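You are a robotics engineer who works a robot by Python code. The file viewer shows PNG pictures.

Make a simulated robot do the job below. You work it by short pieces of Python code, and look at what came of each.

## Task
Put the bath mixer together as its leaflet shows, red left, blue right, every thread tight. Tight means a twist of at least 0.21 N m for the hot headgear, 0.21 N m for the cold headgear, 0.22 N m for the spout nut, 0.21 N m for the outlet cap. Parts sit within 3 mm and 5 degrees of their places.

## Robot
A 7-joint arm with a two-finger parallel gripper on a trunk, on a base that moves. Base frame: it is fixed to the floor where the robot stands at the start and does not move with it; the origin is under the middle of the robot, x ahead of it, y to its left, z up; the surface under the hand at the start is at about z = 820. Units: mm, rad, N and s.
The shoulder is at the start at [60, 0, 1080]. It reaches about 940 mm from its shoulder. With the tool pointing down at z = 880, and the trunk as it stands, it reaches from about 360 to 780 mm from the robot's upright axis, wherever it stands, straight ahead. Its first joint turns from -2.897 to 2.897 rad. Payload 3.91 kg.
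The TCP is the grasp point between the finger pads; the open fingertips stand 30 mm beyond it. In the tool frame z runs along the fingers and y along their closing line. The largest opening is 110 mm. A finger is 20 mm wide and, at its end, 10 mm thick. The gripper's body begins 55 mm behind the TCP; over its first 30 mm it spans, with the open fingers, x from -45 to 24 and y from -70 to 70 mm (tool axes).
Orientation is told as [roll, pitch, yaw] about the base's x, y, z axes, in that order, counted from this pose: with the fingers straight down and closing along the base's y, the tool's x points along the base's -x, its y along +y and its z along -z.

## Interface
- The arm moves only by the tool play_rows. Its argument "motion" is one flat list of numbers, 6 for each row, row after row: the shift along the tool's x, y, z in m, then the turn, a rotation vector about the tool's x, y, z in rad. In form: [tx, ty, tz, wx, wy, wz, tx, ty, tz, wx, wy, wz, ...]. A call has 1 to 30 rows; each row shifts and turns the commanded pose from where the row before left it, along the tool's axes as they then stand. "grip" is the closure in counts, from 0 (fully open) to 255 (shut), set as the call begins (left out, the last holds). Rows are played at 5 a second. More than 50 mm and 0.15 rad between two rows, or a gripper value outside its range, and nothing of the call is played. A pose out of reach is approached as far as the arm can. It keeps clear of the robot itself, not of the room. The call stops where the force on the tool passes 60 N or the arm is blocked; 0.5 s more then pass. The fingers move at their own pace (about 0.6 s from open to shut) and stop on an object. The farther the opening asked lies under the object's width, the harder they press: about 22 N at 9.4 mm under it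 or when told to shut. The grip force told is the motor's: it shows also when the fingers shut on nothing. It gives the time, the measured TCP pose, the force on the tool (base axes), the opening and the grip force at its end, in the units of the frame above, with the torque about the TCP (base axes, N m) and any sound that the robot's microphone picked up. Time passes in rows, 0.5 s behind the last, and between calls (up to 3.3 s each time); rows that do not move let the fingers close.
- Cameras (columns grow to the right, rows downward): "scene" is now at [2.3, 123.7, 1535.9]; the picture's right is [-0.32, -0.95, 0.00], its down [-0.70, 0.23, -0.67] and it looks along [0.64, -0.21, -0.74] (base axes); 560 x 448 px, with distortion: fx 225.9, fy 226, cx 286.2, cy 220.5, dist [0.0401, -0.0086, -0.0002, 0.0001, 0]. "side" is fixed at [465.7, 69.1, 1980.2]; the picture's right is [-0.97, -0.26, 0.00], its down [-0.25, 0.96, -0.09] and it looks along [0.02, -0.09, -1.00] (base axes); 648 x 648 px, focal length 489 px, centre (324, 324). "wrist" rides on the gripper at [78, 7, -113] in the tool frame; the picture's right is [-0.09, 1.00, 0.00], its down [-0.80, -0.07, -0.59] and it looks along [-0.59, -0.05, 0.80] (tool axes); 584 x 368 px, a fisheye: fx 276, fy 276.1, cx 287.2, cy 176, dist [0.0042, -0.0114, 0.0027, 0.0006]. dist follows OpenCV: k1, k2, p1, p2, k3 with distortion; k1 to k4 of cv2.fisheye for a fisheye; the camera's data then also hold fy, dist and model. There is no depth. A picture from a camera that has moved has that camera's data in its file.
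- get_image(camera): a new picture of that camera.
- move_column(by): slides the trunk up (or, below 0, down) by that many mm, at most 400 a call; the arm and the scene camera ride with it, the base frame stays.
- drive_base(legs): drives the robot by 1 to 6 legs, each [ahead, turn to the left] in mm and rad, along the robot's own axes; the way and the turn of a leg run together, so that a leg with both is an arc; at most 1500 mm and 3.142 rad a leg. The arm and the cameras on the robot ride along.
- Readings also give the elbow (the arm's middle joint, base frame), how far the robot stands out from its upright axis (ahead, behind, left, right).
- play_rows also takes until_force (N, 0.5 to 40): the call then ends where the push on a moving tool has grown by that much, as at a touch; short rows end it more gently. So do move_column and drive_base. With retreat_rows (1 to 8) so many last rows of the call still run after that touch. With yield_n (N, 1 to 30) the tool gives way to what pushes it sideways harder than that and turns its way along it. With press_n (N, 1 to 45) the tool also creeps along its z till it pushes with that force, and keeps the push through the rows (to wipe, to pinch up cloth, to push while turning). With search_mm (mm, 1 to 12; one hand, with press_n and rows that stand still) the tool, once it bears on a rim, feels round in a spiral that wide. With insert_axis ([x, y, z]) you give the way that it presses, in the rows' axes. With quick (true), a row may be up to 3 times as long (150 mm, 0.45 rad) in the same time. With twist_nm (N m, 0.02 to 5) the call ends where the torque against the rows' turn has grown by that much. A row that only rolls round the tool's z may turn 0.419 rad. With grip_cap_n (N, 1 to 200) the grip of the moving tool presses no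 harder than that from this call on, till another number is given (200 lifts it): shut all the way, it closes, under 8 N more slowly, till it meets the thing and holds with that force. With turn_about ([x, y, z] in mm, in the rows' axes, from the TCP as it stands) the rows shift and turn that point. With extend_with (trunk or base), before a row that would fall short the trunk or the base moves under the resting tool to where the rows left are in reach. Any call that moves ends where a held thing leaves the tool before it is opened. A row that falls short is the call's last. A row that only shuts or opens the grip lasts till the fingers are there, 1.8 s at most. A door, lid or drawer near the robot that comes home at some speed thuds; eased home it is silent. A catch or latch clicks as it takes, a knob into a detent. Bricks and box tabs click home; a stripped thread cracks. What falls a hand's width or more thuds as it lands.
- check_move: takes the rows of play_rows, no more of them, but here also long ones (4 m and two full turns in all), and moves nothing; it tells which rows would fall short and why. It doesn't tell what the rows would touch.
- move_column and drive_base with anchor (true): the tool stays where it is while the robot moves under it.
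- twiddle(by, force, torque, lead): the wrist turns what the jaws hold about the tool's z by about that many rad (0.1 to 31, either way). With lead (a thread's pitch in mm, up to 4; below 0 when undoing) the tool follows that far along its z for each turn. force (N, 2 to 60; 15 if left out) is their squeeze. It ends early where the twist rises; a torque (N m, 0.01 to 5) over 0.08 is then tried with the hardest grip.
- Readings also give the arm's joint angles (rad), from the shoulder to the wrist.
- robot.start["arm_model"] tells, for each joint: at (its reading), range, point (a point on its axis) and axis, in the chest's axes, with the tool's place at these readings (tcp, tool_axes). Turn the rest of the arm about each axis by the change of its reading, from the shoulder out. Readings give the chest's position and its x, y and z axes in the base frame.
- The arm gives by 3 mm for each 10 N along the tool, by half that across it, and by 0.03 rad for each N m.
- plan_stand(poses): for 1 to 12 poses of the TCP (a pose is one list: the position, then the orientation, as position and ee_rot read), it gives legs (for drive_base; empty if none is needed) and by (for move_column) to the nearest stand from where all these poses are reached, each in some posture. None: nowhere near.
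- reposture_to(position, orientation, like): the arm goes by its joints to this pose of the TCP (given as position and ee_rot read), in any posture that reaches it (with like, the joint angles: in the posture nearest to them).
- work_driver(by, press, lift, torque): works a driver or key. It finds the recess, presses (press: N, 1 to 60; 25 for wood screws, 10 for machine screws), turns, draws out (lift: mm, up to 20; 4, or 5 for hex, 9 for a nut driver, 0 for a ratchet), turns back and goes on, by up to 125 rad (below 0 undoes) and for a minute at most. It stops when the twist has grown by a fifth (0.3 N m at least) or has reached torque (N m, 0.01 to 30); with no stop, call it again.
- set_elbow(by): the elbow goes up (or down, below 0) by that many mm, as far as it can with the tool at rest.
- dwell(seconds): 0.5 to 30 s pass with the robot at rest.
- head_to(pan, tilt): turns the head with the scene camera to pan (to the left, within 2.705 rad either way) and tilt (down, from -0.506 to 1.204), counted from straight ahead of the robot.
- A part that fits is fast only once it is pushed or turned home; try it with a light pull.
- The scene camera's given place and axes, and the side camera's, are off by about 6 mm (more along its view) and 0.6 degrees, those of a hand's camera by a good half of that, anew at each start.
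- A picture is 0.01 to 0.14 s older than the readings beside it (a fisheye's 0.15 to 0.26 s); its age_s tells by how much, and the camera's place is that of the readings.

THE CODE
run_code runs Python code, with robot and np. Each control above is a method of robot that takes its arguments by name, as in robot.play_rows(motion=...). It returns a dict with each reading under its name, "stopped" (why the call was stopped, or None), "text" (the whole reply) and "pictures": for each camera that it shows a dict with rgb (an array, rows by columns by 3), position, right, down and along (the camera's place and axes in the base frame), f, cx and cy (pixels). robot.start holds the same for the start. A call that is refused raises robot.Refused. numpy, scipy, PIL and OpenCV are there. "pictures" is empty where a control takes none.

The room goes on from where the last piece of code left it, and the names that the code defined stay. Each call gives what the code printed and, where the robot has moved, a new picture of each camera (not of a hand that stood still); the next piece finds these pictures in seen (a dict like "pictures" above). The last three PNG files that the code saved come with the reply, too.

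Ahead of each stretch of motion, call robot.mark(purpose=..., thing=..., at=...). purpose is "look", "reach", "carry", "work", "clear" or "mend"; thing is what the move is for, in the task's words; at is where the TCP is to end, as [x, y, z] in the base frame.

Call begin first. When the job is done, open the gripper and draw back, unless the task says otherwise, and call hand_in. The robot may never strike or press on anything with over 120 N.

Request:
begin()

```text
The code runs in /workdir/runs/start0.
time: 0.0
position: [409.9, -30.2, 1131.7]
ee_rot: [0.0, 0.001, 0.0]
ft_force: [0.3, 0.6, -0.1]
torque: [-0.02, 0.0, -0.02]
opening: 110.2
finger_force: 0.1
joint angles: [0.201, -0.042, 0.112, 2.082, 0.005, 1.101, -0.091]
elbow: [80.8, -0.6, 1459.4]
trunk travel left (down, up): [-525.0, 85.0]
robot x, y, heading: [1.0, -1.7, 0.002]
stands out: [455.0, 250.0, 258.0, 258.0]
chest position: [1.3, 1.0, 1080.2]
chest axes: [[1.0, 0.0, 0.0], [0.0, 1.0, -0.0001], [0.0, 0.0001, 1.0]]
head pan, tilt: [-0.323, 0.833]
at 0 s; pictures: scene, wrist, side
```

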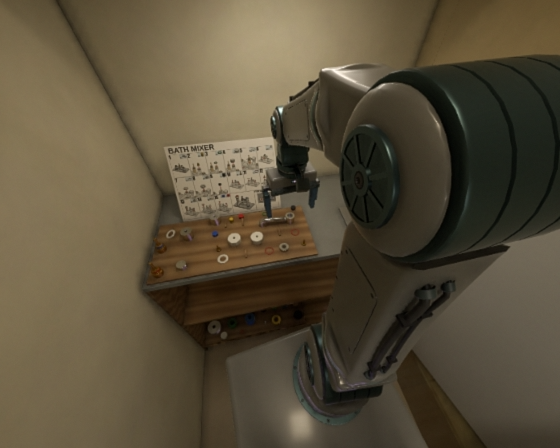

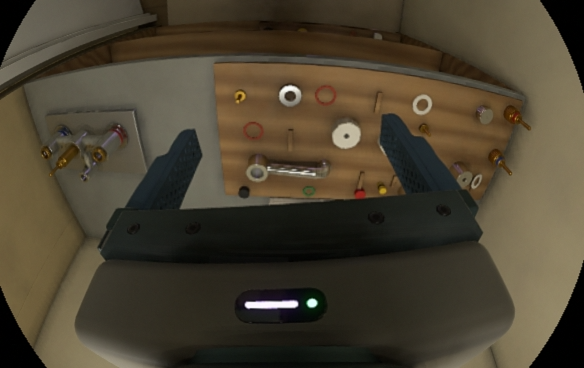

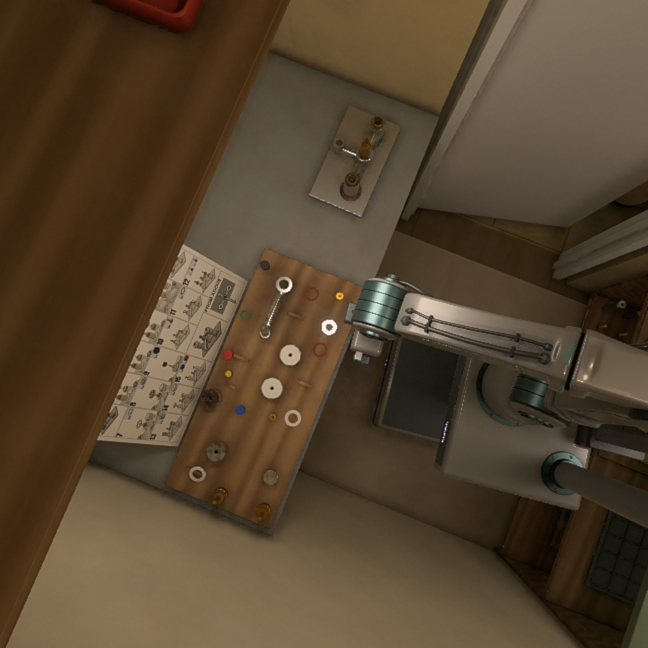

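```python
from PIL import Image
import cv2, os
print(robot.start.keys())
for k,v in robot.start.items():
    if k!='pictures': print(k, v)
P=robot.start['pictures']
for c in P:
    print(c,{k:(v if k!='rgb' else v.shape) for k,v in P[c].items()})
def crop(pic,box,s,name):
    im=Image.fromarray(pic['rgb'] if isinstance(pic,dict) else pic).crop(box)
    im=im.resize((int(im.width*s),int(im.height*s)),Image.LANCZOS); im.save(name)
crop(P['scene'],(140,130,330,300),6,'a.png')
crop(P['side'],(90,230,370,540),4,'b.png')
crop(P['wrist'],(20,50,560,230),3,'c.png')
```

```text
dict_keys(['stopped', 'text', 'time', 'position', 'ee_rot', 'ft_force', 'torque', 'opening', 'finger_force', 'joint angles', 'elbow', 'trunk travel left (down, up)', 'robot x, y, heading', 'stands out', 'chest position', 'chest axes', 'head pan, tilt', 'pictures', 'arm_model'])
stopped None
text time: 0.0
position: [409.9, -30.2, 1131.7]
ee_rot: [0.0, 0.001, 0.0]
ft_force: [0.3, 0.6, -0.1]
torque: [-0.02, 0.0, -0.02]
opening: 110.2
finger_force: 0.1
joint angles: [0.201, -0.042, 0.112, 2.082, 0.005, 1.101, -0.091]
elbow: [80.8, -0.6, 1459.4]
trunk travel left (down, up): [-525.0, 85.0]
robot x, y, heading: [1.0, -1.7, 0.002]
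stands out: [455.0, 250.0, 258.0, 258.0]
chest position: [1.3, 1.0, 1080.2]
chest axes: [[1.0, 0.0, 0.0], [0.0, 1.0, -0.0001], [0.0, 0.0001, 1.0]]
head pan, tilt: [-0.323, 0.833]
time 0.0
position [409.9, -30.2, 1131.7]
ee_rot [0.0, 0.001, 0.0]
ft_force [0.3, 0.6, -0.1]
torque [-0.02, 0.0, -0.02]
opening 110.2
finger_force 0.1
joint angles [0.201, -0.042, 0.112, 2.082, 0.005, 1.101, -0.091]
elbow [80.8, -0.6, 1459.4]
trunk travel left (down, up) [-525.0, 85.0]
robot x, y, heading [1.0, -1.7, 0.002]
stands out [455.0, 250.0, 258.0, 258.0]
chest position [1.3, 1.0, 1080.2]
chest axes [[1.0, 0.0, 0.0], [0.0, 1.0, -0.0001], [0.0, 0.0001, 1.0]]
head pan, tilt [-0.323, 0.833]
arm_model {'at': [0.20106, -0.04136, 0.11205, 2.08165, 0.00506, 1.10113, -0.09146], 'range': [[-2.86234, 2.86234], [-1.46608, 2.05949], [-2.56563, 2.56563], [0.03491, 2.56563], [-2.86234, 2.86234], [-2.00713, 2.00713], [-3.00197, 3.00197]], 'point': [[60.0, -0.1, -159.9], [60.0, -0.1, 0.1], [55.4, 0.9, 114.0], [82.2, -0.3, 381.3], [198.7, -10.8, 364.3], [410.0, -30.2, 256.6], [410.1, -30.2, 186.6]], 'axis': [[0.0, 0.0001, -1.0], [0.1997, 0.9798, 0.0001], [-0.0405, 0.0082, 0.9991], [0.089, 0.996, -0.0046], [0.888, -0.0814, -0.4526], [0.0913, 0.9958, 0.0], [0.0, 0.0, -1.0]], 'slides': [False, False, False, False, False, False, False], 'tcp': [410.1, -30.2, 51.6], 'tool_axes': [[-1.0, 0.0, 0.0], [0.0, 1.0, 0.0], [0.0, 0.0, -1.0]]}
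scene {'position': array([   2.3,  123.7, 1535.9]), 'right': array([-3.180e-01, -9.481e-01,  1.000e-04]), 'down': array([-0.7008,  0.235 , -0.6736]), 'along': array([ 0.6386, -0.2142, -0.7391]), 'f': 225.9, 'cx': 286.2, 'cy': 220.5, 'fy': 226.0, 'dist': array([ 0.0401, -0.0086, -0.0002,  0.0001,  0.    ]), 'model': 'radial', 'age_s': 0.03, 'rgb': (448, 560, 3)}
wrist {'position': array([ 331. ,  -23.4, 1244.1]), 'right': array([ 8.93e-02,  9.96e-01, -4.00e-04]), 'down': array([ 0.8006, -0.0715,  0.595 ]), 'along': array([ 0.5926, -0.0535, -0.8038]), 'f': 276.0, 'cx': 287.2, 'cy': 176.0, 'fy': 276.1, 'dist': array([ 0.0042, -0.0114,  0.0027,  0.0006]), 'model': 'fisheye', 'age_s': 0.225, 'rgb': (368, 584, 3)}
side {'position': array([ 465.7,   69.1, 1980.2]), 'right': array([-0.9669, -0.2552,  0.    ]), 'down': array([-0.2541,  0.9626, -0.0944]), 'along': array([ 0.0241, -0.0913, -0.9955]), 'f': 489.2, 'cx': 324.0, 'cy': 324.0, 'age_s': 0.026, 'rgb': (648, 648, 3)}
at 0 s; pictures: a.png, b.png, c.png
```

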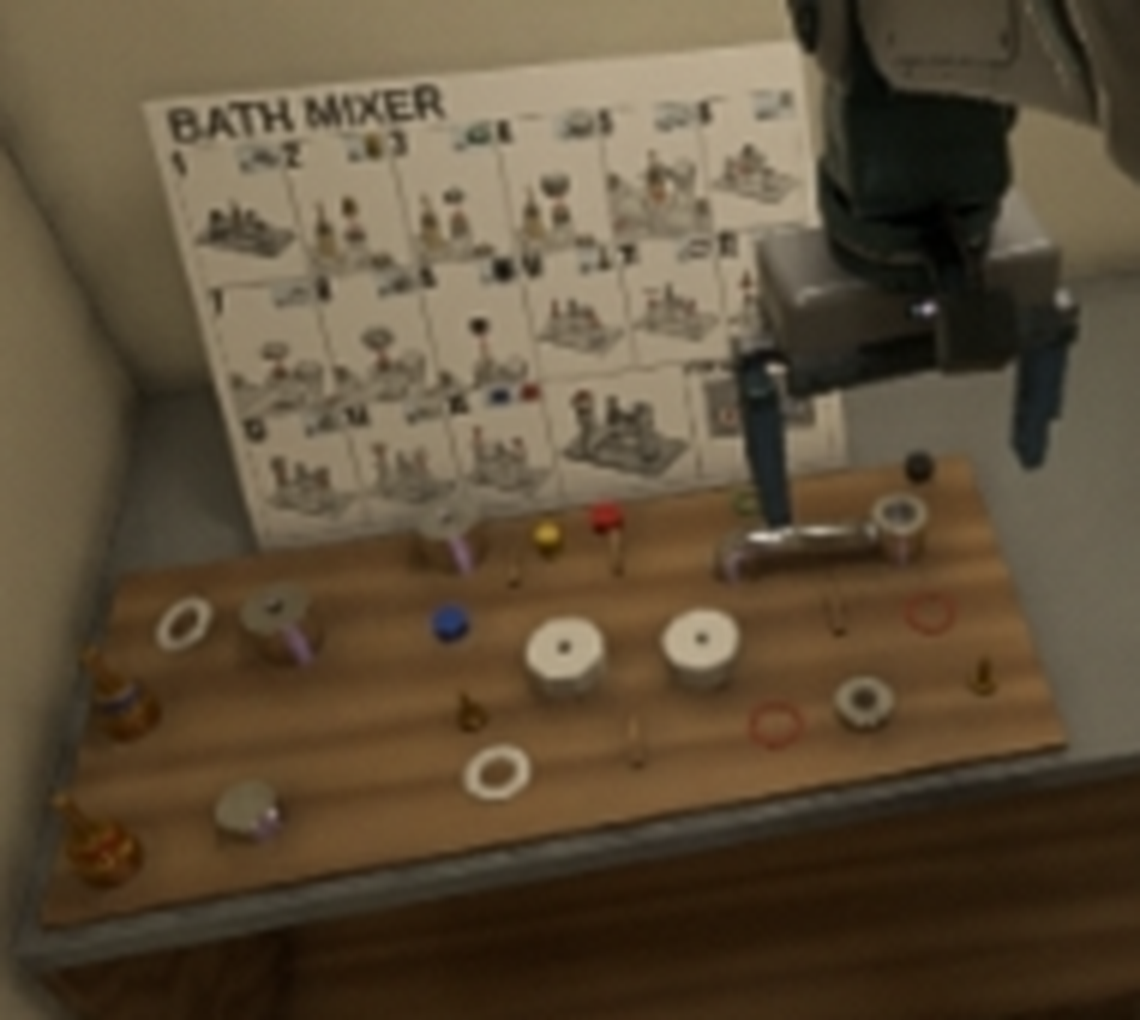

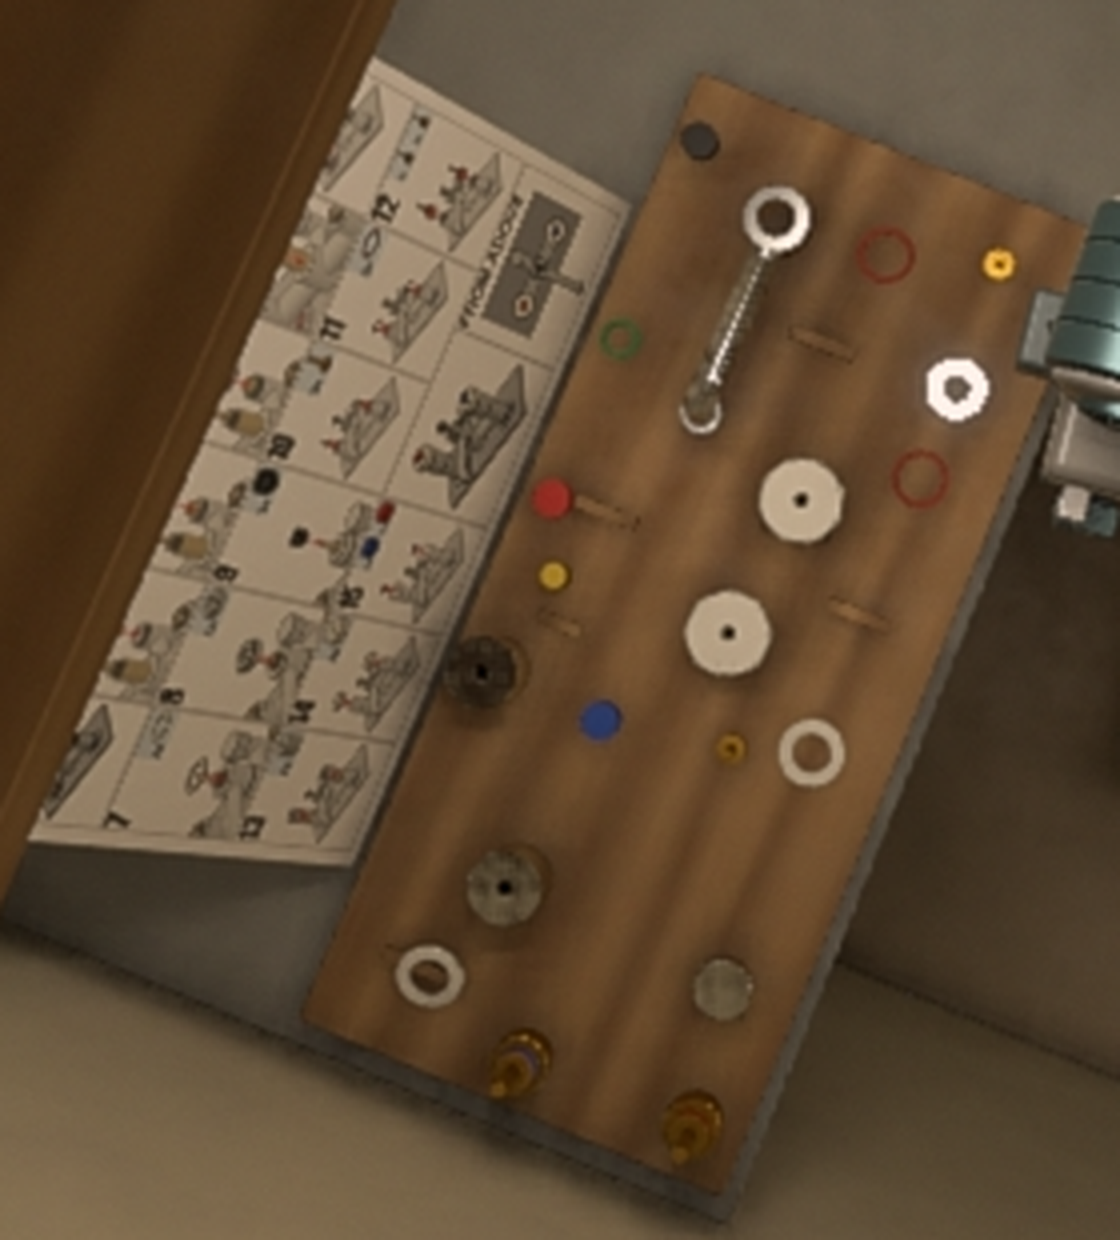

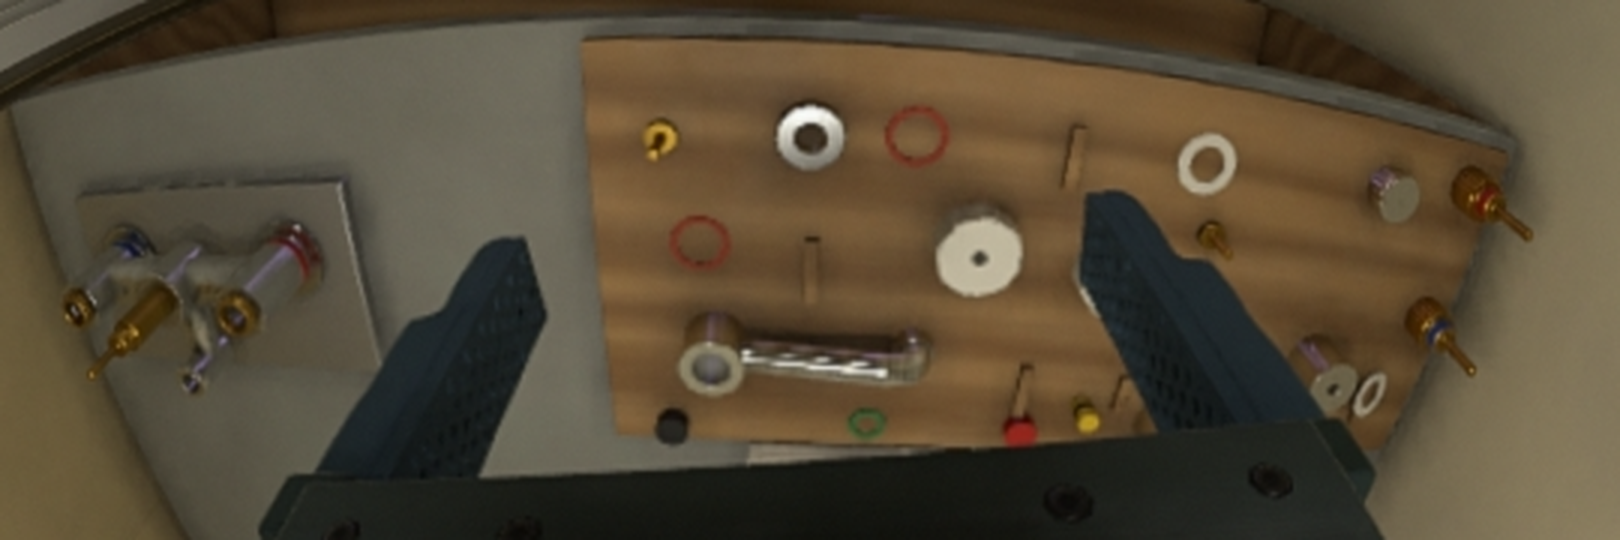

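```python
from scipy.spatial.transform import Rotation as Rot
def Rc(p): return np.stack([p['right'],p['down'],p['along']],1).astype(float)
def ray(p,uv):
    uv=np.array(uv,float).reshape(-1,1,2)
    K=np.array([[p['f'],0,p['cx']],[0,p.get('fy',p['f']),p['cy']],[0,0,1]])
    if p.get('model')=='fisheye':
        x=(uv[:,0,0]-K[0,2])/K[0,0]; y=(uv[:,0,1]-K[1,2])/K[1,1]
        td=np.hypot(x,y); t=td.copy(); k=p['dist']
        for i in range(20): t=td/(1+k[0]*t**2+k[1]*t**4+k[2]*t**6+k[3]*t**8)
        s=np.sin(t)/np.maximum(td,1e-9)
        d=np.stack([x*s,y*s,np.cos(t)],1)
    else:
        n=cv2.undistortPoints(uv,K,np.array(p.get('dist',np.zeros(5)),float))[:,0]
        d=np.c_[n,np.ones(len(n))]
    d=d@Rc(p).T
    return d/np.linalg.norm(d,axis=1,keepdims=True)
def proj(p,X):
    X=np.array(X,float).reshape(-1,3)
    c=(X-p['position'])@np.linalg.inv(Rc(p)).T
    fx=p['f']; fy=p.get('fy',fx)
    if p.get('model')=='fisheye':
        r=np.hypot(c[:,0],c[:,1]); t=np.arctan2(r,c[:,2]); k=p['dist']
        td=t*(1+k[0]*t**2+k[1]*t**4+k[2]*t**6+k[3]*t**8)
        s=td/np.maximum(r,1e-9)
        return np.stack([c[:,0]*s*fx+p['cx'],c[:,1]*s*fy+p['cy']],1)
    x=c[:,0]/c[:,2]; y=c[:,1]/c[:,2]
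    if 'dist' in p:
        k1,k2,p1,p2,k3=p['dist']; r2=x*x+y*y; g=1+k1*r2+k2*r2**2+k3*r2**3
        x,y=x*g+2*p1*x*y+p2*(r2+2*x*x), y*g+p1*(r2+2*y*y)+2*p2*x*y
    return np.stack([x*fx+p['cx'],y*fy+p['cy']],1)
def onz(p,uv,z):
    d=ray(p,uv); t=(z-p['position'][2])/d[:,2]
    return p['position']+d*t[:,None]
def tri(obs):
    A=np.zeros((3,3)); b=np.zeros(3); L=[]
    for p,uv in obs:
        d=ray(p,uv)[0]; M=np.eye(3)-np.outer(d,d); A+=M; b+=M@p['position']; L.append((M,p['position']))
    X=np.linalg.solve(A,b)
    return X,[round(float(np.linalg.norm(M@(X-o))),1) for M,o in L]
np.set_printoptions(precision=1,suppress=True,linewidth=160)
S0=P
sc=lambda u,v:(140+(u+.5)/6-.5,130+(v+.5)/6-.5)
sd=lambda u,v:(90+(u+.5)/4-.5,230+(v+.5)/4-.5)
wr=lambda u,v:(20+(u+.5)/3-.5,50+(v+.5)/3-.5)
items={'red ring1':[(930,613),(885,256),(700,241)],'red ring2':[(776,723),(920,479),(917,135)],'white ring1':[(497,772),(811,752),(1207,163)],
'white ring2':[(184,623),(430,976),(1370,394)],'handle1':[(701,638),(801,500),(979,258)],'handle2':[(564,647),(728,633),None],
'red cap':[(605,515),(552,498),(1020,432)],'blue cap':[(449,621),(600,720),None],'yellow':[(546,534),(553,576),(1087,419)],'black':[(918,464),(700,141),(672,428)],
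'green':[(745,503),(620,340),(867,423)],'nut':[(864,698),(957,388),(810,138)],'spout hub':[(899,513),(776,218),(711,368)],
'shroud1':[(274,606),(504,887),(1333,389)],'shroud2':[(449,517),(481,672),None],'cap':[(247,805),(723,990),(1397,199)],
'hot top':[(62,798),(680,1157),(1528,236)],'cold top':[(93,655),(498,1090),(1470,371)],
'board c1':[(1066,745),None,(584,40)],'board c2':[(968,457),(700,73),(617,432)],'board c3':[(118,575),(303,1015),None],'board c4':[(42,926),(722,1192),None],
'leaf BL':[(258,550),(352,866),None],'leaf BR':[(848,462),(632,203),None]}
for n,(a,b,c) in items.items():
    o=[]
    if a:o.append((P['scene'],sc(*a)))
    if b:o.append((P['side'],sd(*b)))
    if c:o.append((P['wrist'],wr(*c)))
    print(n,*tri(o))
crop(P['side'],(300,95,410,225),8,'a.png')
crop(P['wrist'],(30,95,160,195),8,'b.png')
```

```text
red ring1 [541.6 -97.9 826.6] [5.1, 1.4, 5.0]
red ring2 [487.5  25.5 828. ] [4.6, 1.7, 4.3]
white ring1 [508.4 196.2 826.8] [4.4, 2.6, 3.0]
white ring2 [687.1 373.4 833.2] [4.3, 2.7, 1.7]
handle1 [551.4  55.9 850.1] [4.9, 1.8, 3.4]
handle2 [571.3 141.1 855.1] [3.1, 3.1]
red cap [694.4  92.3 833.3] [6.0, 2.4, 3.9]
blue cap [630.8 209.2 838.7] [3.3, 3.3]
yellow [679.7 135.1 842.8] [5.8, 2.2, 3.9]
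black [ 664.9 -134.1  841.1] [6.3, 1.3, 5.5]
green [682.8  -8.2 825.2] [7.1, 2.3, 4.8]
nut [480.  -30.7 840.5] [4.6, 1.8, 4.0]
spout hub [607.  -98.4 859. ] [5.5, 1.3, 4.7]
shroud1 [654.7 308.9 862.3] [4.7, 3.2, 2.0]
shroud2 [699.2 196.3 865.5] [2.3, 2.3]
cap [522.4 335.3 841.9] [3.7, 2.0, 1.9]
hot top [518.6 412.3 896.4] [2.6, 1.5, 1.2]
cold top [623.1 404.6 892.5] [1.5, 1.2, 0.7]
board c1 [ 411.5 -137.1  838.7] [2.9, 2.9]
board c2 [ 679.  -178.2  822.8] [4.7, 0.7, 4.5]
board c3 [750.8 415.9 830.3] [4.9, 4.9]
board c4 [492.9 449.  824.9] [3.0, 3.0]
leaf BL [748.4 328.1 827.2] [3.9, 3.9]
leaf BR [695.9 -87.3 833.4] [3.1, 3.1]
at 0 s; pictures: a.png, b.png
```

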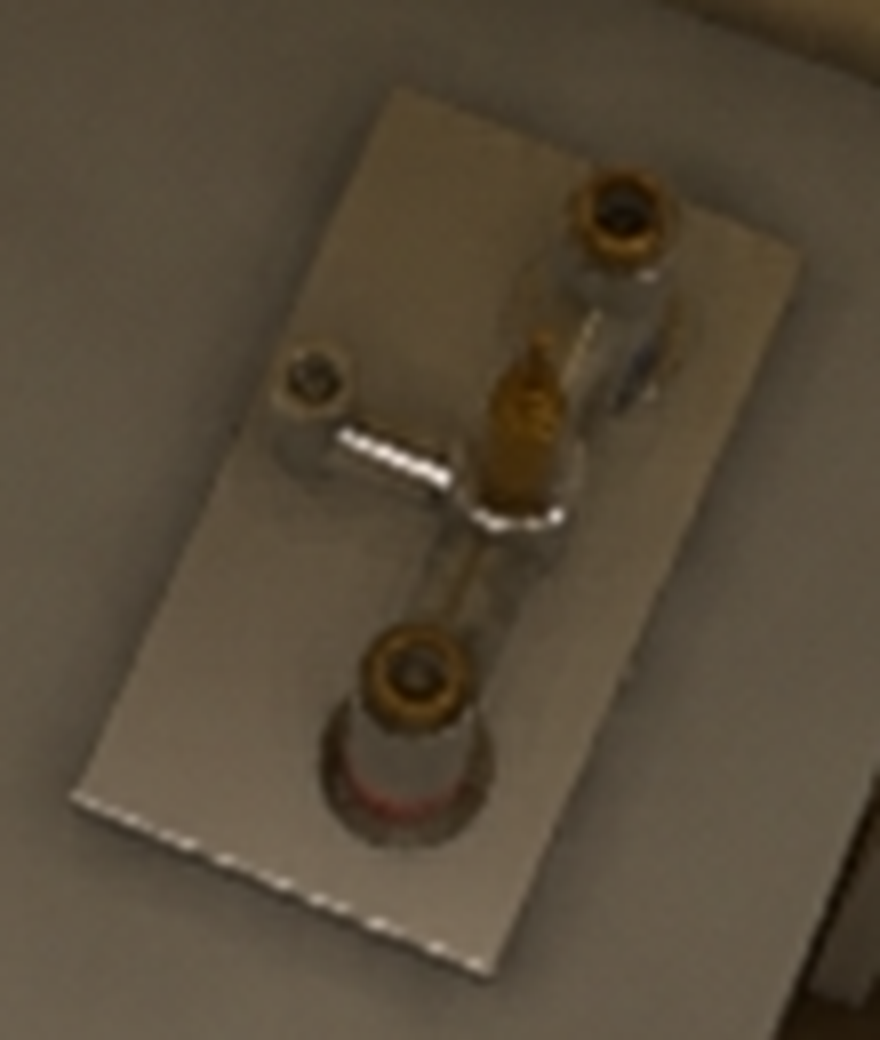

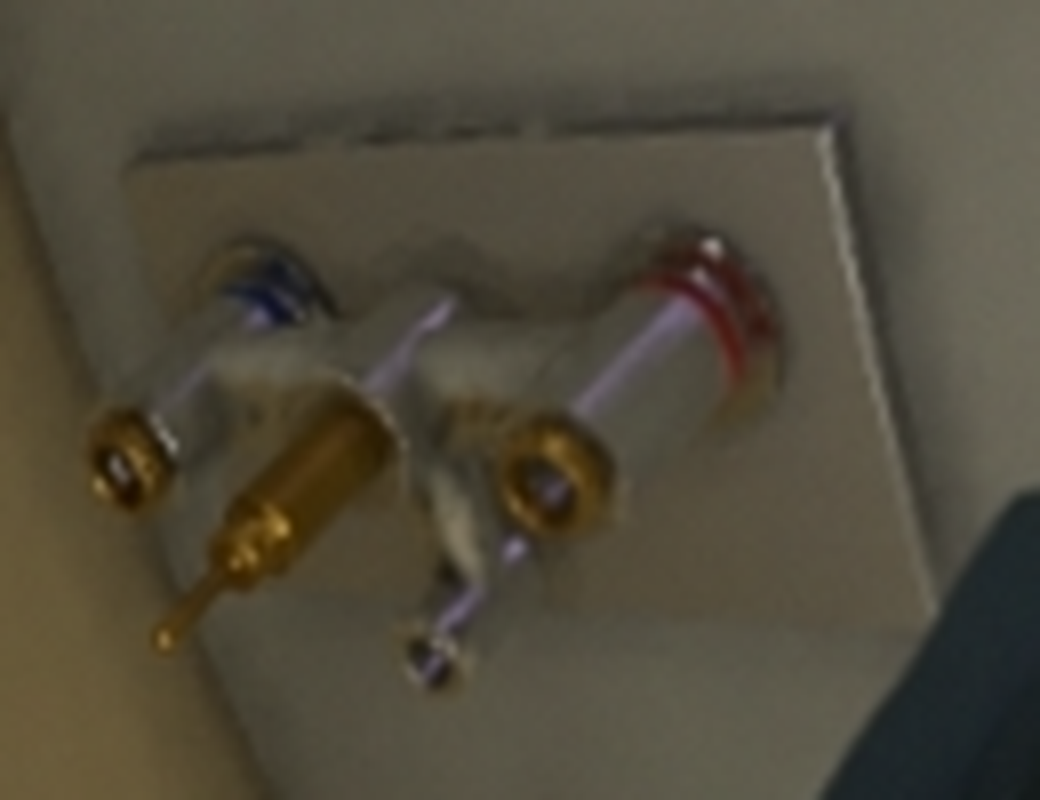

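```python
for n,(a,b) in {'7':((216,300),(118,820)),'13':((256,431),(251,826)),'black9':((479,326),(298,538)),'red':((529,392),(386,512)),'blue':((498,397),(370,548)),'12':((727,250),(383,210)),'blk':((503,269),(264,483))}.items():
    print(n,*tri([(P['scene'],sc(*a)),(P['side'],sd(*b))]))
s8=lambda u,v:(300+(u+.5)/8-.5,95+(v+.5)/8-.5)
w8=lambda u,v:(30+(u+.5)/8-.5,95+(v+.5)/8-.5)
for n,(a,b) in {'hot':((416,672),(548,482)),'cold':((622,208),(122,466)),'outlet':((314,377),(432,663)),'rod':((540,340),(163,638)),'pl1':((490,972),(828,128)),'pl2':((72,796),(938,625)),'pl3':((802,250),(128,168))}.items():
    print(n,*tri([(P['side'],s8(*a)),(P['wrist'],w8(*b))]))
# walls
print(onz(P['side'],[(272,54),(437,114),(90,463),(272,535),(409,218)],820))
```

```text
7 [832.5 303.5 976.3] [4.0, 4.0]
13 [790.6 306.1 896.5] [3.7, 3.7]
black9 [795.8 145.8 943.5] [3.3, 3.3]
red [766.3 123.4 902. ] [4.0, 4.0]
blue [769.7 144.7 900.4] [4.0, 4.0]
12 [794.  -31.6 968.1] [3.2, 3.2]
blk [810.6 120.9 975.1] [3.2, 3.2]
hot [ 514.2 -372.4  895. ] [2.8, 2.8]
cold [ 490.2 -522.   895.6] [3.7, 3.7]
outlet [ 566.2 -455.9  882.3] [2.4, 2.4]
rod [ 501.3 -443.7  962.4] [3.2, 3.2]
pl1 [ 472.9 -317.3  818.6] [2.2, 2.2]
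pl2 [ 610.1 -338.2  820.5] [2.7, 2.7]
pl3 [ 435.  -563.8  819.6] [3.2, 3.2]
[[ 794.2 -663.2  820. ]
 [ 356.2 -615.5  820. ]
 [ 936.   414.4  820. ]
 [ 485.   462.1  820. ]
 [ 360.  -340.5  820. ]]
at 0 s; pictures: none, as the robot has not moved
```

```python
R0=np.diag([-1.,1,-1])
def RM(rpy): return Rot.from_euler('xyz',rpy).as_matrix()@R0
def RPY(R): return Rot.from_matrix(R@R0.T).as_euler('xyz')
class St: pass
st=St(); st.r=robot.start; st.p=np.array(robot.start['position'],float); st.R=RM(robot.start['ee_rot'])
LOG=[]
def rows_from(poses,p=None,R=None):
    p=st.p if p is None else p; R=st.R if R is None else R
    out=[]
    for q,Q in poses:
        out+=list(R.T@(q-p)/1000)+list(Rot.from_matrix(R.T@Q).as_rotvec()); p,R=q,Q
    return [float(x) for x in out]
def path(way,step=45,astep=0.13,blend=30,ease=True,p0=None,Rs=None):
    """way: list of (pos, R or rpy or None). returns evenly spaced poses with rounded corners"""
    ps=[st.p if p0 is None else p0]; RR=[st.R if Rs is None else Rs]
    for q,Q in way:
        ps.append(np.array(q,float)); 
        RR.append(RR[-1] if Q is None else (np.array(Q) if np.ndim(Q)==2 else RM(Q)))
    D=[];
    for i in range(len(ps)-1):
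        rv=Rot.from_matrix(RR[i].T@RR[i+1]).as_rotvec(); L=np.linalg.norm(ps[i+1]-ps[i])
        n=max(2,int(max(L,np.linalg.norm(rv)*300)/1.0))
        for k in range(n): D.append((ps[i]+(ps[i+1]-ps[i])*k/n, RR[i]@Rot.from_rotvec(rv*k/n).as_matrix()))
    D.append((ps[-1],RR[-1]))
    X=np.array([d[0] for d in D])
    if len(ps)>2 and blend>0:
        Y=X.copy()
        for i in range(len(X)):
            w=min(blend,i,len(X)-1-i); Y[i]=X[i-w:i+w+1].mean(0)
        X=Y
    c=[0]
    for i in range(1,len(D)):
        a=np.linalg.norm(Rot.from_matrix(D[i-1][1].T@D[i][1]).as_rotvec())
        c.append(c[-1]+max(np.linalg.norm(X[i]-X[i-1])/step,a/astep,1e-9))
    c=np.array(c); T=c[-1]
    n=max(1,int(np.ceil(T+(1.0 if ease and T>1.5 else 0))))
    w=np.ones(n)
    if ease and n>=3: w[0]=0.6; w[-1]=0.4
    s=np.cumsum(w)/w.sum()*T
    out=[]
    for v in s:
        f=np.interp(v,c,np.arange(len(D))); i=min(int(f),len(D)-2); t=f-i
        rv=Rot.from_matrix(D[i][1].T@D[i+1][1]).as_rotvec()
        out.append((X[i]*(1-t)+X[i+1]*t, D[i][1]@Rot.from_rotvec(rv*t).as_matrix()))
    out[-1]=(ps[-1],RR[-1])
    return out
def note(r,show=True):
    st.r=r; st.mp=np.array(r['position'],float); st.mR=RM(r['ee_rot'])
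    if r.get('pictures'):
        for c,p in r['pictures'].items(): p['tcp']=st.mp.copy(); p['R']=st.mR.copy(); p['opening']=r['opening']
        LOG.append(r['pictures'])
    if show: print('t',r['time'],'pos',r['position'],'rot',r['ee_rot'],'F',r['ft_force'],'T',r['torque'],'open',r['opening'],'ff',r['finger_force'],'stop',r['stopped'],'| log',len(LOG)-1)
    return r
def play(poses,full=False,**kw):
    assert len(poses)<=30,len(poses)
    r=robot.play_rows(motion=rows_from(poses),**kw)
    note(r,not full)
    if full: print(r['text'])
    if r['stopped'] or any(k in kw for k in('press_n','yield_n')): st.p,st.R=st.mp.copy(),st.mR.copy()
    else: st.p,st.R=poses[-1][0].copy(),poses[-1][1].copy()
    ex=[l for l in r['text'].split('\n') if not any(l.startswith(k) for k in('time','position','ee_rot','ft_force','torque','opening','finger_force','joint angles','elbow','trunk travel','robot x','stands out','chest','head pan'))]
    if ex and not full: print('  >>',ex)
    return r
def chk(poses):
    print(robot.check_move(motion=rows_from(poses))['text'])
for p in S0.values(): p['tcp']=st.p.copy(); p['R']=st.R.copy(); p['opening']=110.2
LOG.append(S0)
LBL=np.array([748.4,328.1,827.2]); LU=np.array([-52.5,-415.4,0]); LU/=np.linalg.norm(LU)
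LV=np.array([0.5*0.992,-0.5*0.125,0.866]); LN=np.cross(LU,LV); print(LN*100)
CAMT=np.array([78,7,-113.])
def leafpose(u,v,d,pitch=-0.7,yaw=-0.06):
    R=RM([0,pitch,yaw]); ctr=LBL+LU*u+LV*v
    dirn=R@np.array([-np.sin(0.35),-0.03,np.cos(0.35)])
    cam=ctr-dirn*d
    return cam-R@CAMT,R
q,Q=leafpose(210,190,245)
print(q,(q+Q@[0,0,30]-LBL)@LN)
chk(path([(q,Q)]))
q2,Q2=leafpose(210,70,225,pitch=-0.55)
print(q2,(q2+Q2@[0,0,30]-LBL)@LN)
```

```text
[-85.9  10.9  50. ]
[ 736.4  113.  1077.5] 83.89120170481392
every row is in reach
[706.2 118.2 972.1] 59.592573522801615
at 0 s; pictures: scene, wrist, side
```

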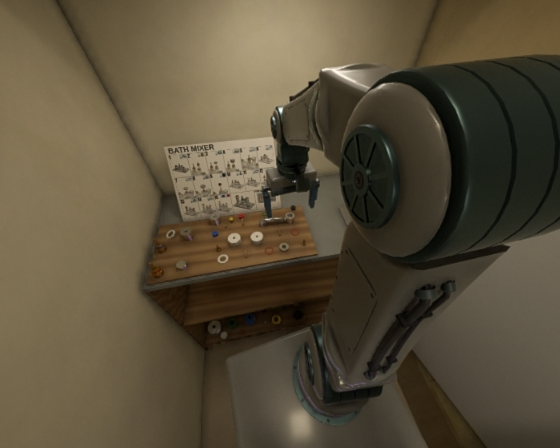

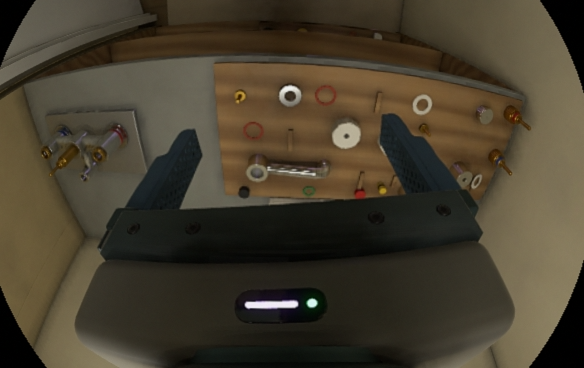

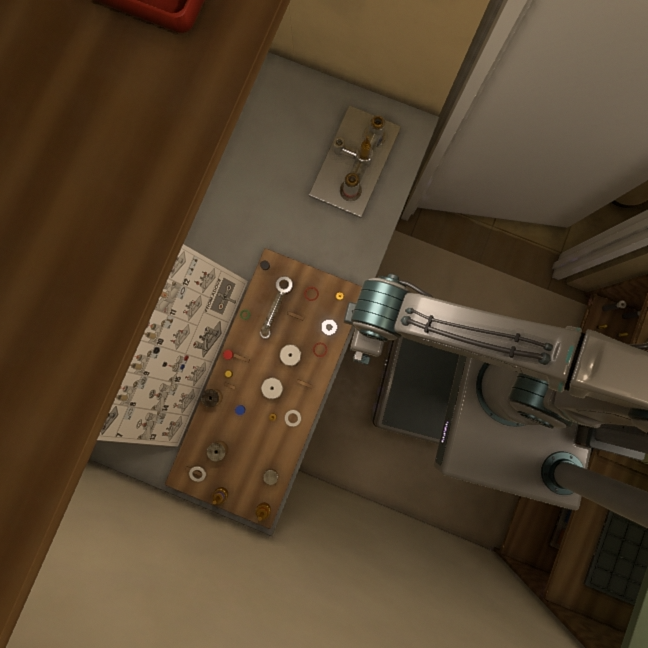

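```python
def avg(cam,n=8):
    ims=[]
    for i in range(n):
        r=robot.get_image(camera=cam); p=r['pictures'][cam]; ims.append(p['rgb'].astype(np.float32))
    p=dict(p); p['rgb']=np.clip(np.mean(ims,0)+.5,0,255).astype(np.uint8); p['f32']=np.mean(ims,0)
    p['tcp']=getattr(st,'mp',st.p).copy(); p['R']=getattr(st,'mR',st.R).copy(); p['opening']=st.r['opening']
    return p
A0={c:avg(c,12) for c in('side','wrist','scene')}
q,Q=leafpose(210,195,225)
robot.mark(purpose='look',thing='leaflet',at=[float(x) for x in q])
play(path([(q,Q)]),full=True)
W1=avg('wrist',10)
def rect(p,o,U,V,ur,vr,s,name=None,gain=1.0):
    us=np.arange(ur[0],ur[1],1/s); vs=np.arange(vr[1],vr[0],-1/s)
    uu,vv=np.meshgrid(us,vs); X=o+uu[...,None]*U+vv[...,None]*V
    m=proj(p,X.reshape(-1,3)).reshape(*uu.shape,2).astype(np.float32)
    im=cv2.remap(p.get('f32',p['rgb']).astype(np.float32),m[...,0],m[...,1],cv2.INTER_LANCZOS4)
    im=np.clip(im*gain,0,255).astype(np.uint8)
    if name: Image.fromarray(im).save(name)
    return im
rect(W1,LBL,LU,LV,(-10,430),(80,310),4,'a.png',1.2);
```

```text
time: 2.5
position: [755.9, 114.4, 1072.4]
ee_rot: [0.0, -0.7, -0.058]
ft_force: [0.4, 0.6, 0.7]
torque: [-0.03, -0.02, 0.0]
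opening: 110.2
finger_force: 0.1
joint angles: [-0.232, 0.627, -0.033, 1.45, -0.394, 0.412, 0.581]
elbow: [308.3, 59.2, 1366.1]
joints allow a turn about the tool's z of: [3.491, -4.014]
trunk travel left (down, up): [-525.0, 85.0]
robot x, y, heading: [1.0, -1.7, 0.002]
stands out: [787.0, 250.0, 258.0, 258.0]
chest position: [1.2, 1.3, 1080.2]
chest axes: [[1.0, 0.0001, 0.0001], [-0.0001, 1.0, -0.0004], [-0.0001, 0.0004, 1.0]]
head pan, tilt: [-0.323, 0.833]
at 2 s; pictures: scene, wrist, side, a.png
```

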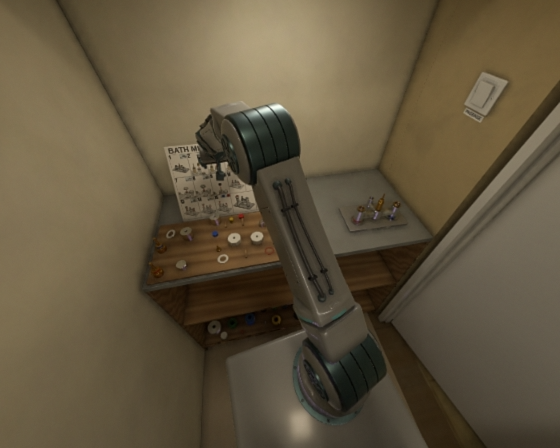

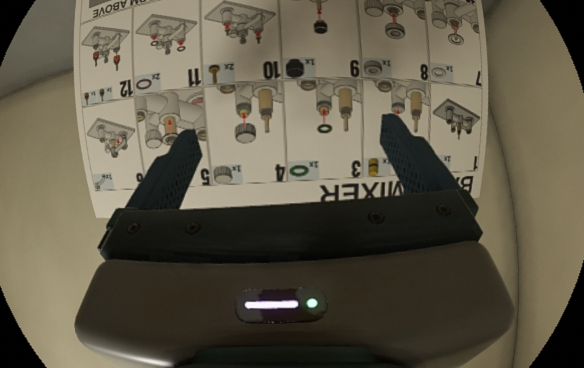

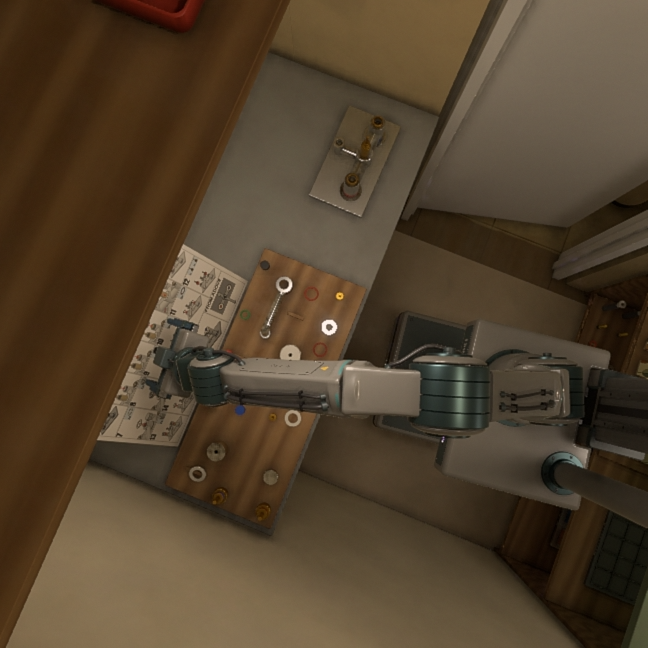

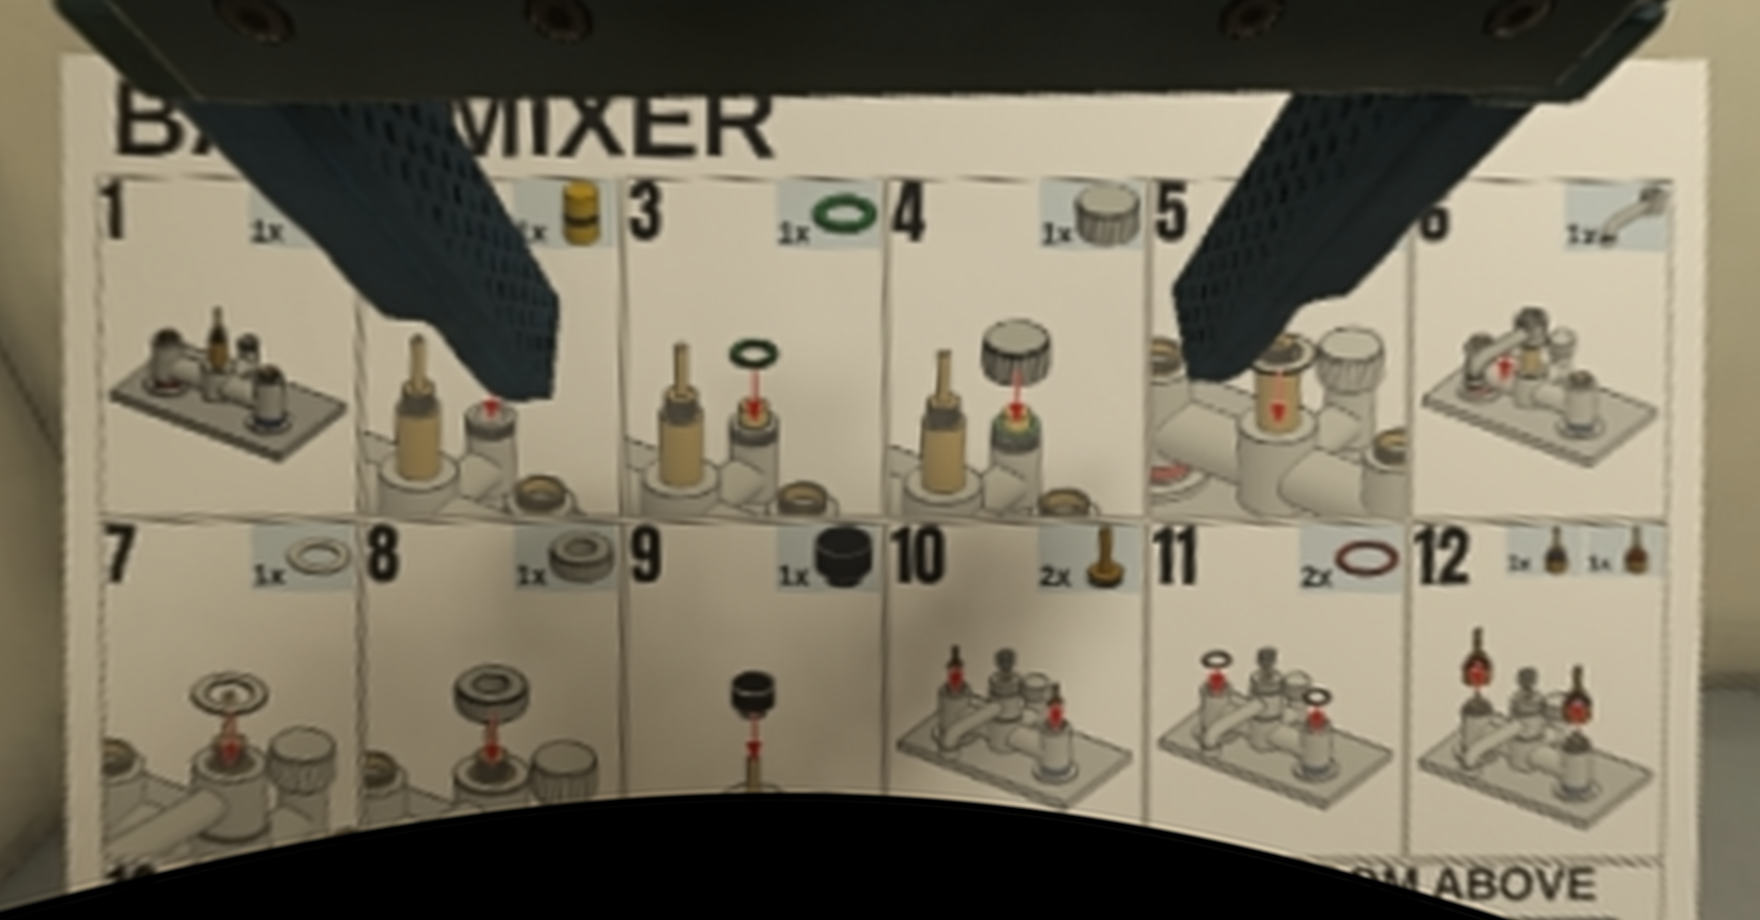

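```python
R=RM([0,-0.5,-0.06]); q=np.array([595,128,1020.])-R@CAMT
print(q,(q+R@[0,0,30]-LBL)@LN)
robot.mark(purpose='look',thing='leaflet',at=[float(x) for x in q])
play(path([(q,R)]))
W2=avg('wrist',10)
rect(W2,LBL,LU,LV,(-10,430),(-5,150),4,'a.png',1.3);
rect(W2,LBL,LU,LV,(200,420),(0,100),7,'b.png',1.3);
```

```text
[717.  113.7 958.2] 43.61841442384435
t 3.8 pos [716.4, 113.9, 957.5] rot [0.001, -0.503, -0.061] F [-1.0, 0.5, 0.4] T [0.05, 0.0, -0.01] open 110.2 ff 0.0 stop None | log 0
  >> ["joints allow a turn about the tool's z of: [3.491, -4.189]"]
at 4 s; pictures: scene, wrist, side, a.png, b.png
```

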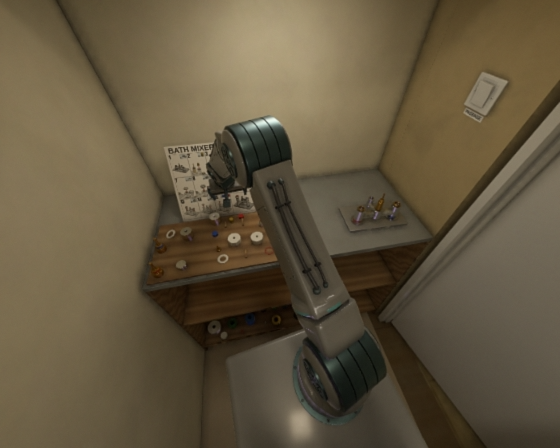

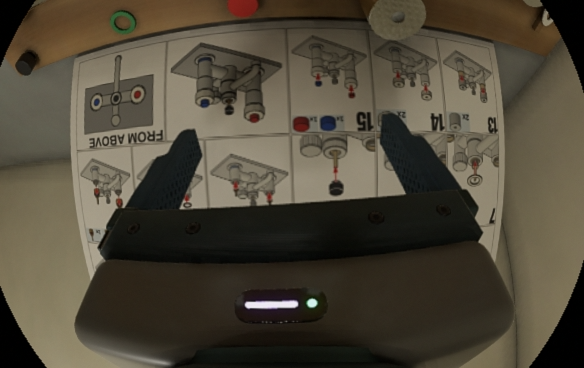

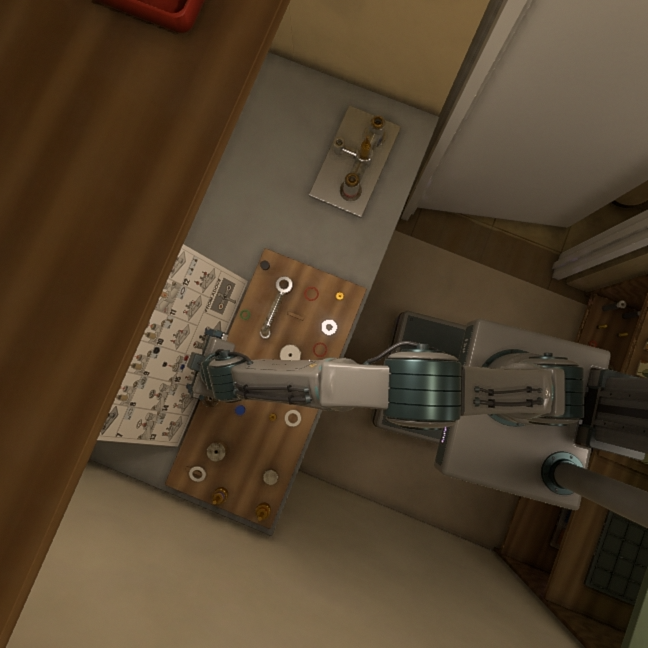

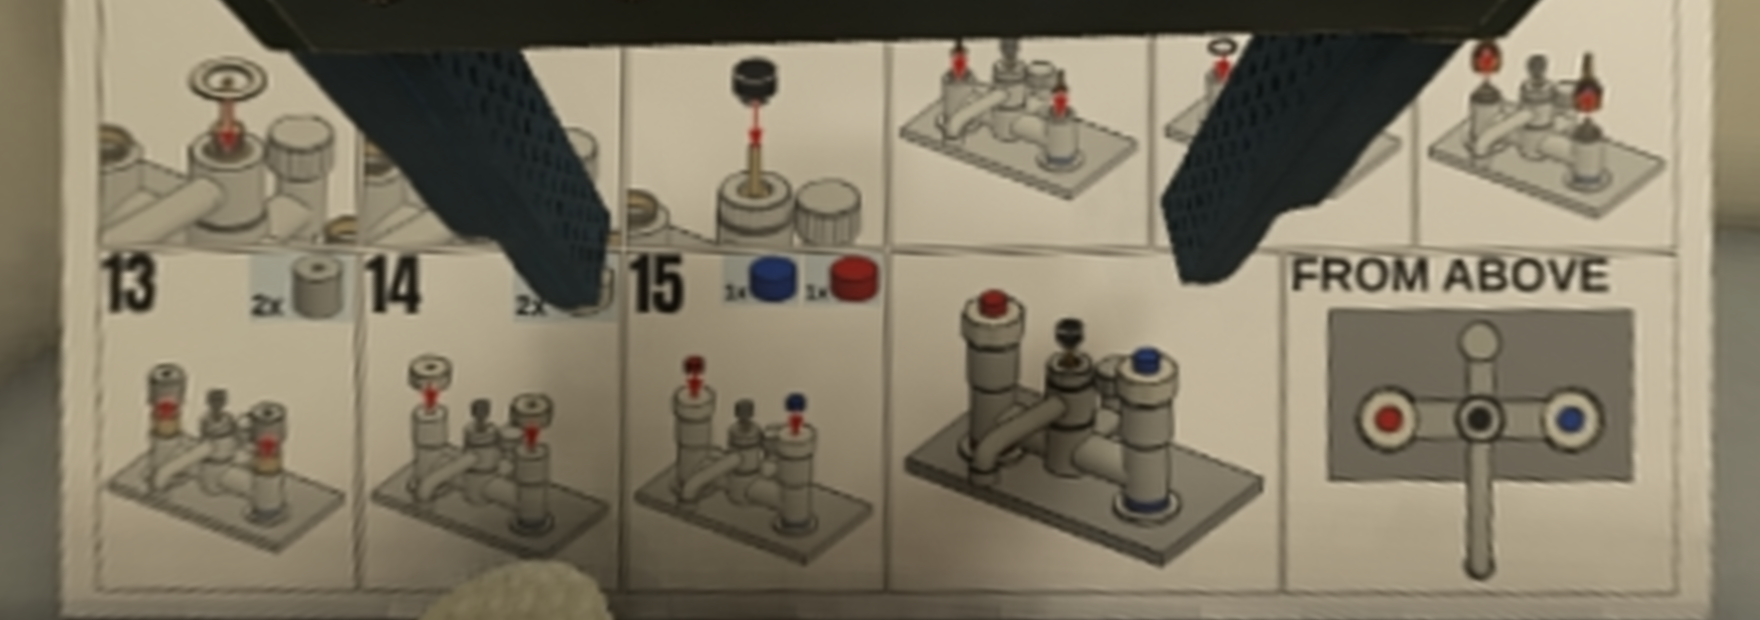

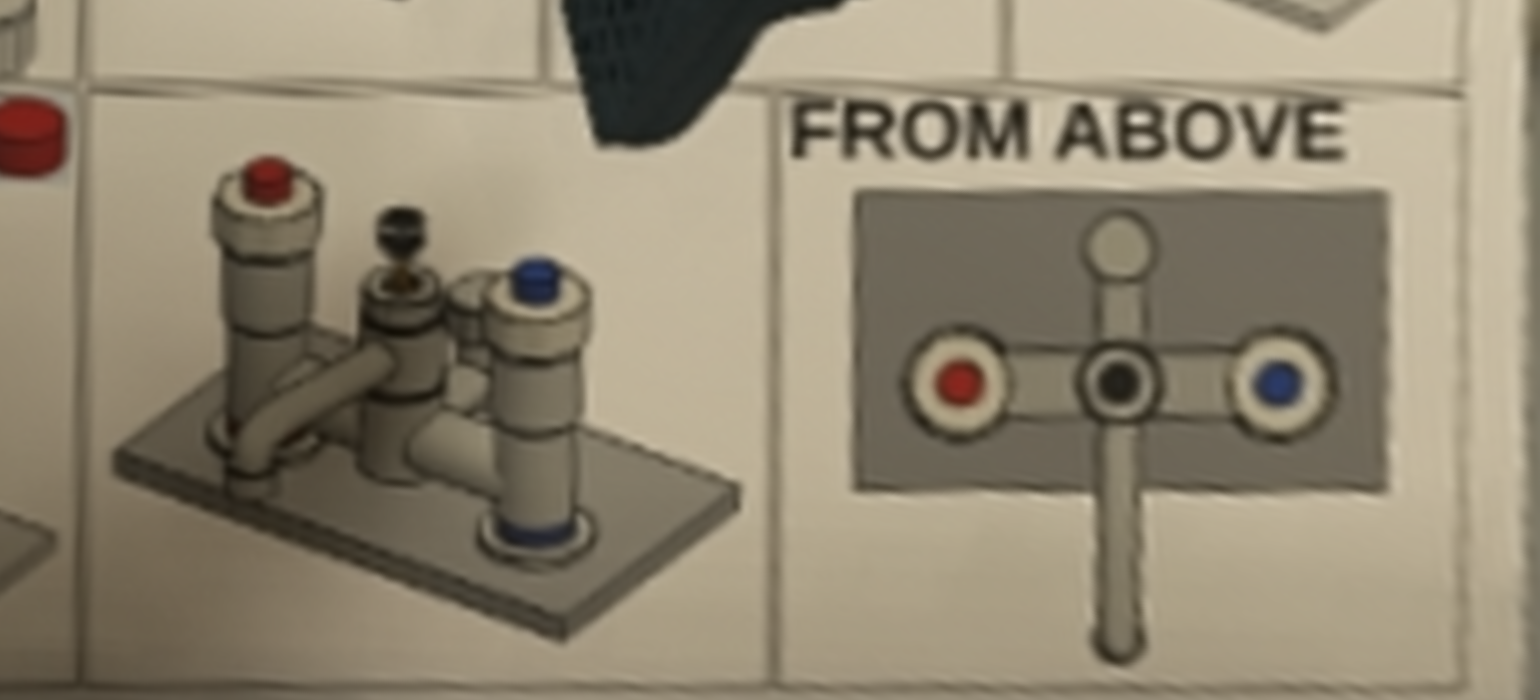

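```python
for nm,q,y in [('ring2',(687,373,853),-0.12),('ring2up',(687,373,930),-0.12),('ring2 y',(687,373,853),1.45),('coldHG',(623,405,880),1.45),('coldHG-',(623,405,880),-1.69),('coldHGup',(623,405,980),1.45),('cold',(490,-522,1060),-0.15),('outlet',(566,-456,1000),-0.15),('black',(665,-134,860),-0.12)]:
    print(nm,end=': '); chk([(np.array(q,float),RM([0,0,y]))])
print(robot.plan_stand(poses=[[687,373,853,0,0,-0.12],[687,373,950,0,0,-0.12],[490,-522,1060,0,0,-0.15],[566,-456,1000,0,0,-0.15]])['text'])
SC2=avg('scene',16); SD2=avg('side',16)
crop(SC2,(325,180,425,245),12,'a.png')
crop(A0['side'],(150,420,330,570),7,'b.png')
crop(A0['wrist'],(430,70,560,220),8,'c.png')
```

```text
ring2: every row is in reach
ring2up: every row is in reach
ring2 y: every row is in reach
coldHG: every row is in reach
coldHG-: every row is in reach
coldHGup: every row is in reach
cold: every row is in reach
outlet: every row is in reach
black: every row is in reach
legs: [[75.0, 0.0]]
by: 0.0
at 4 s; pictures: scene, wrist, side, a.png, b.png, c.png
```

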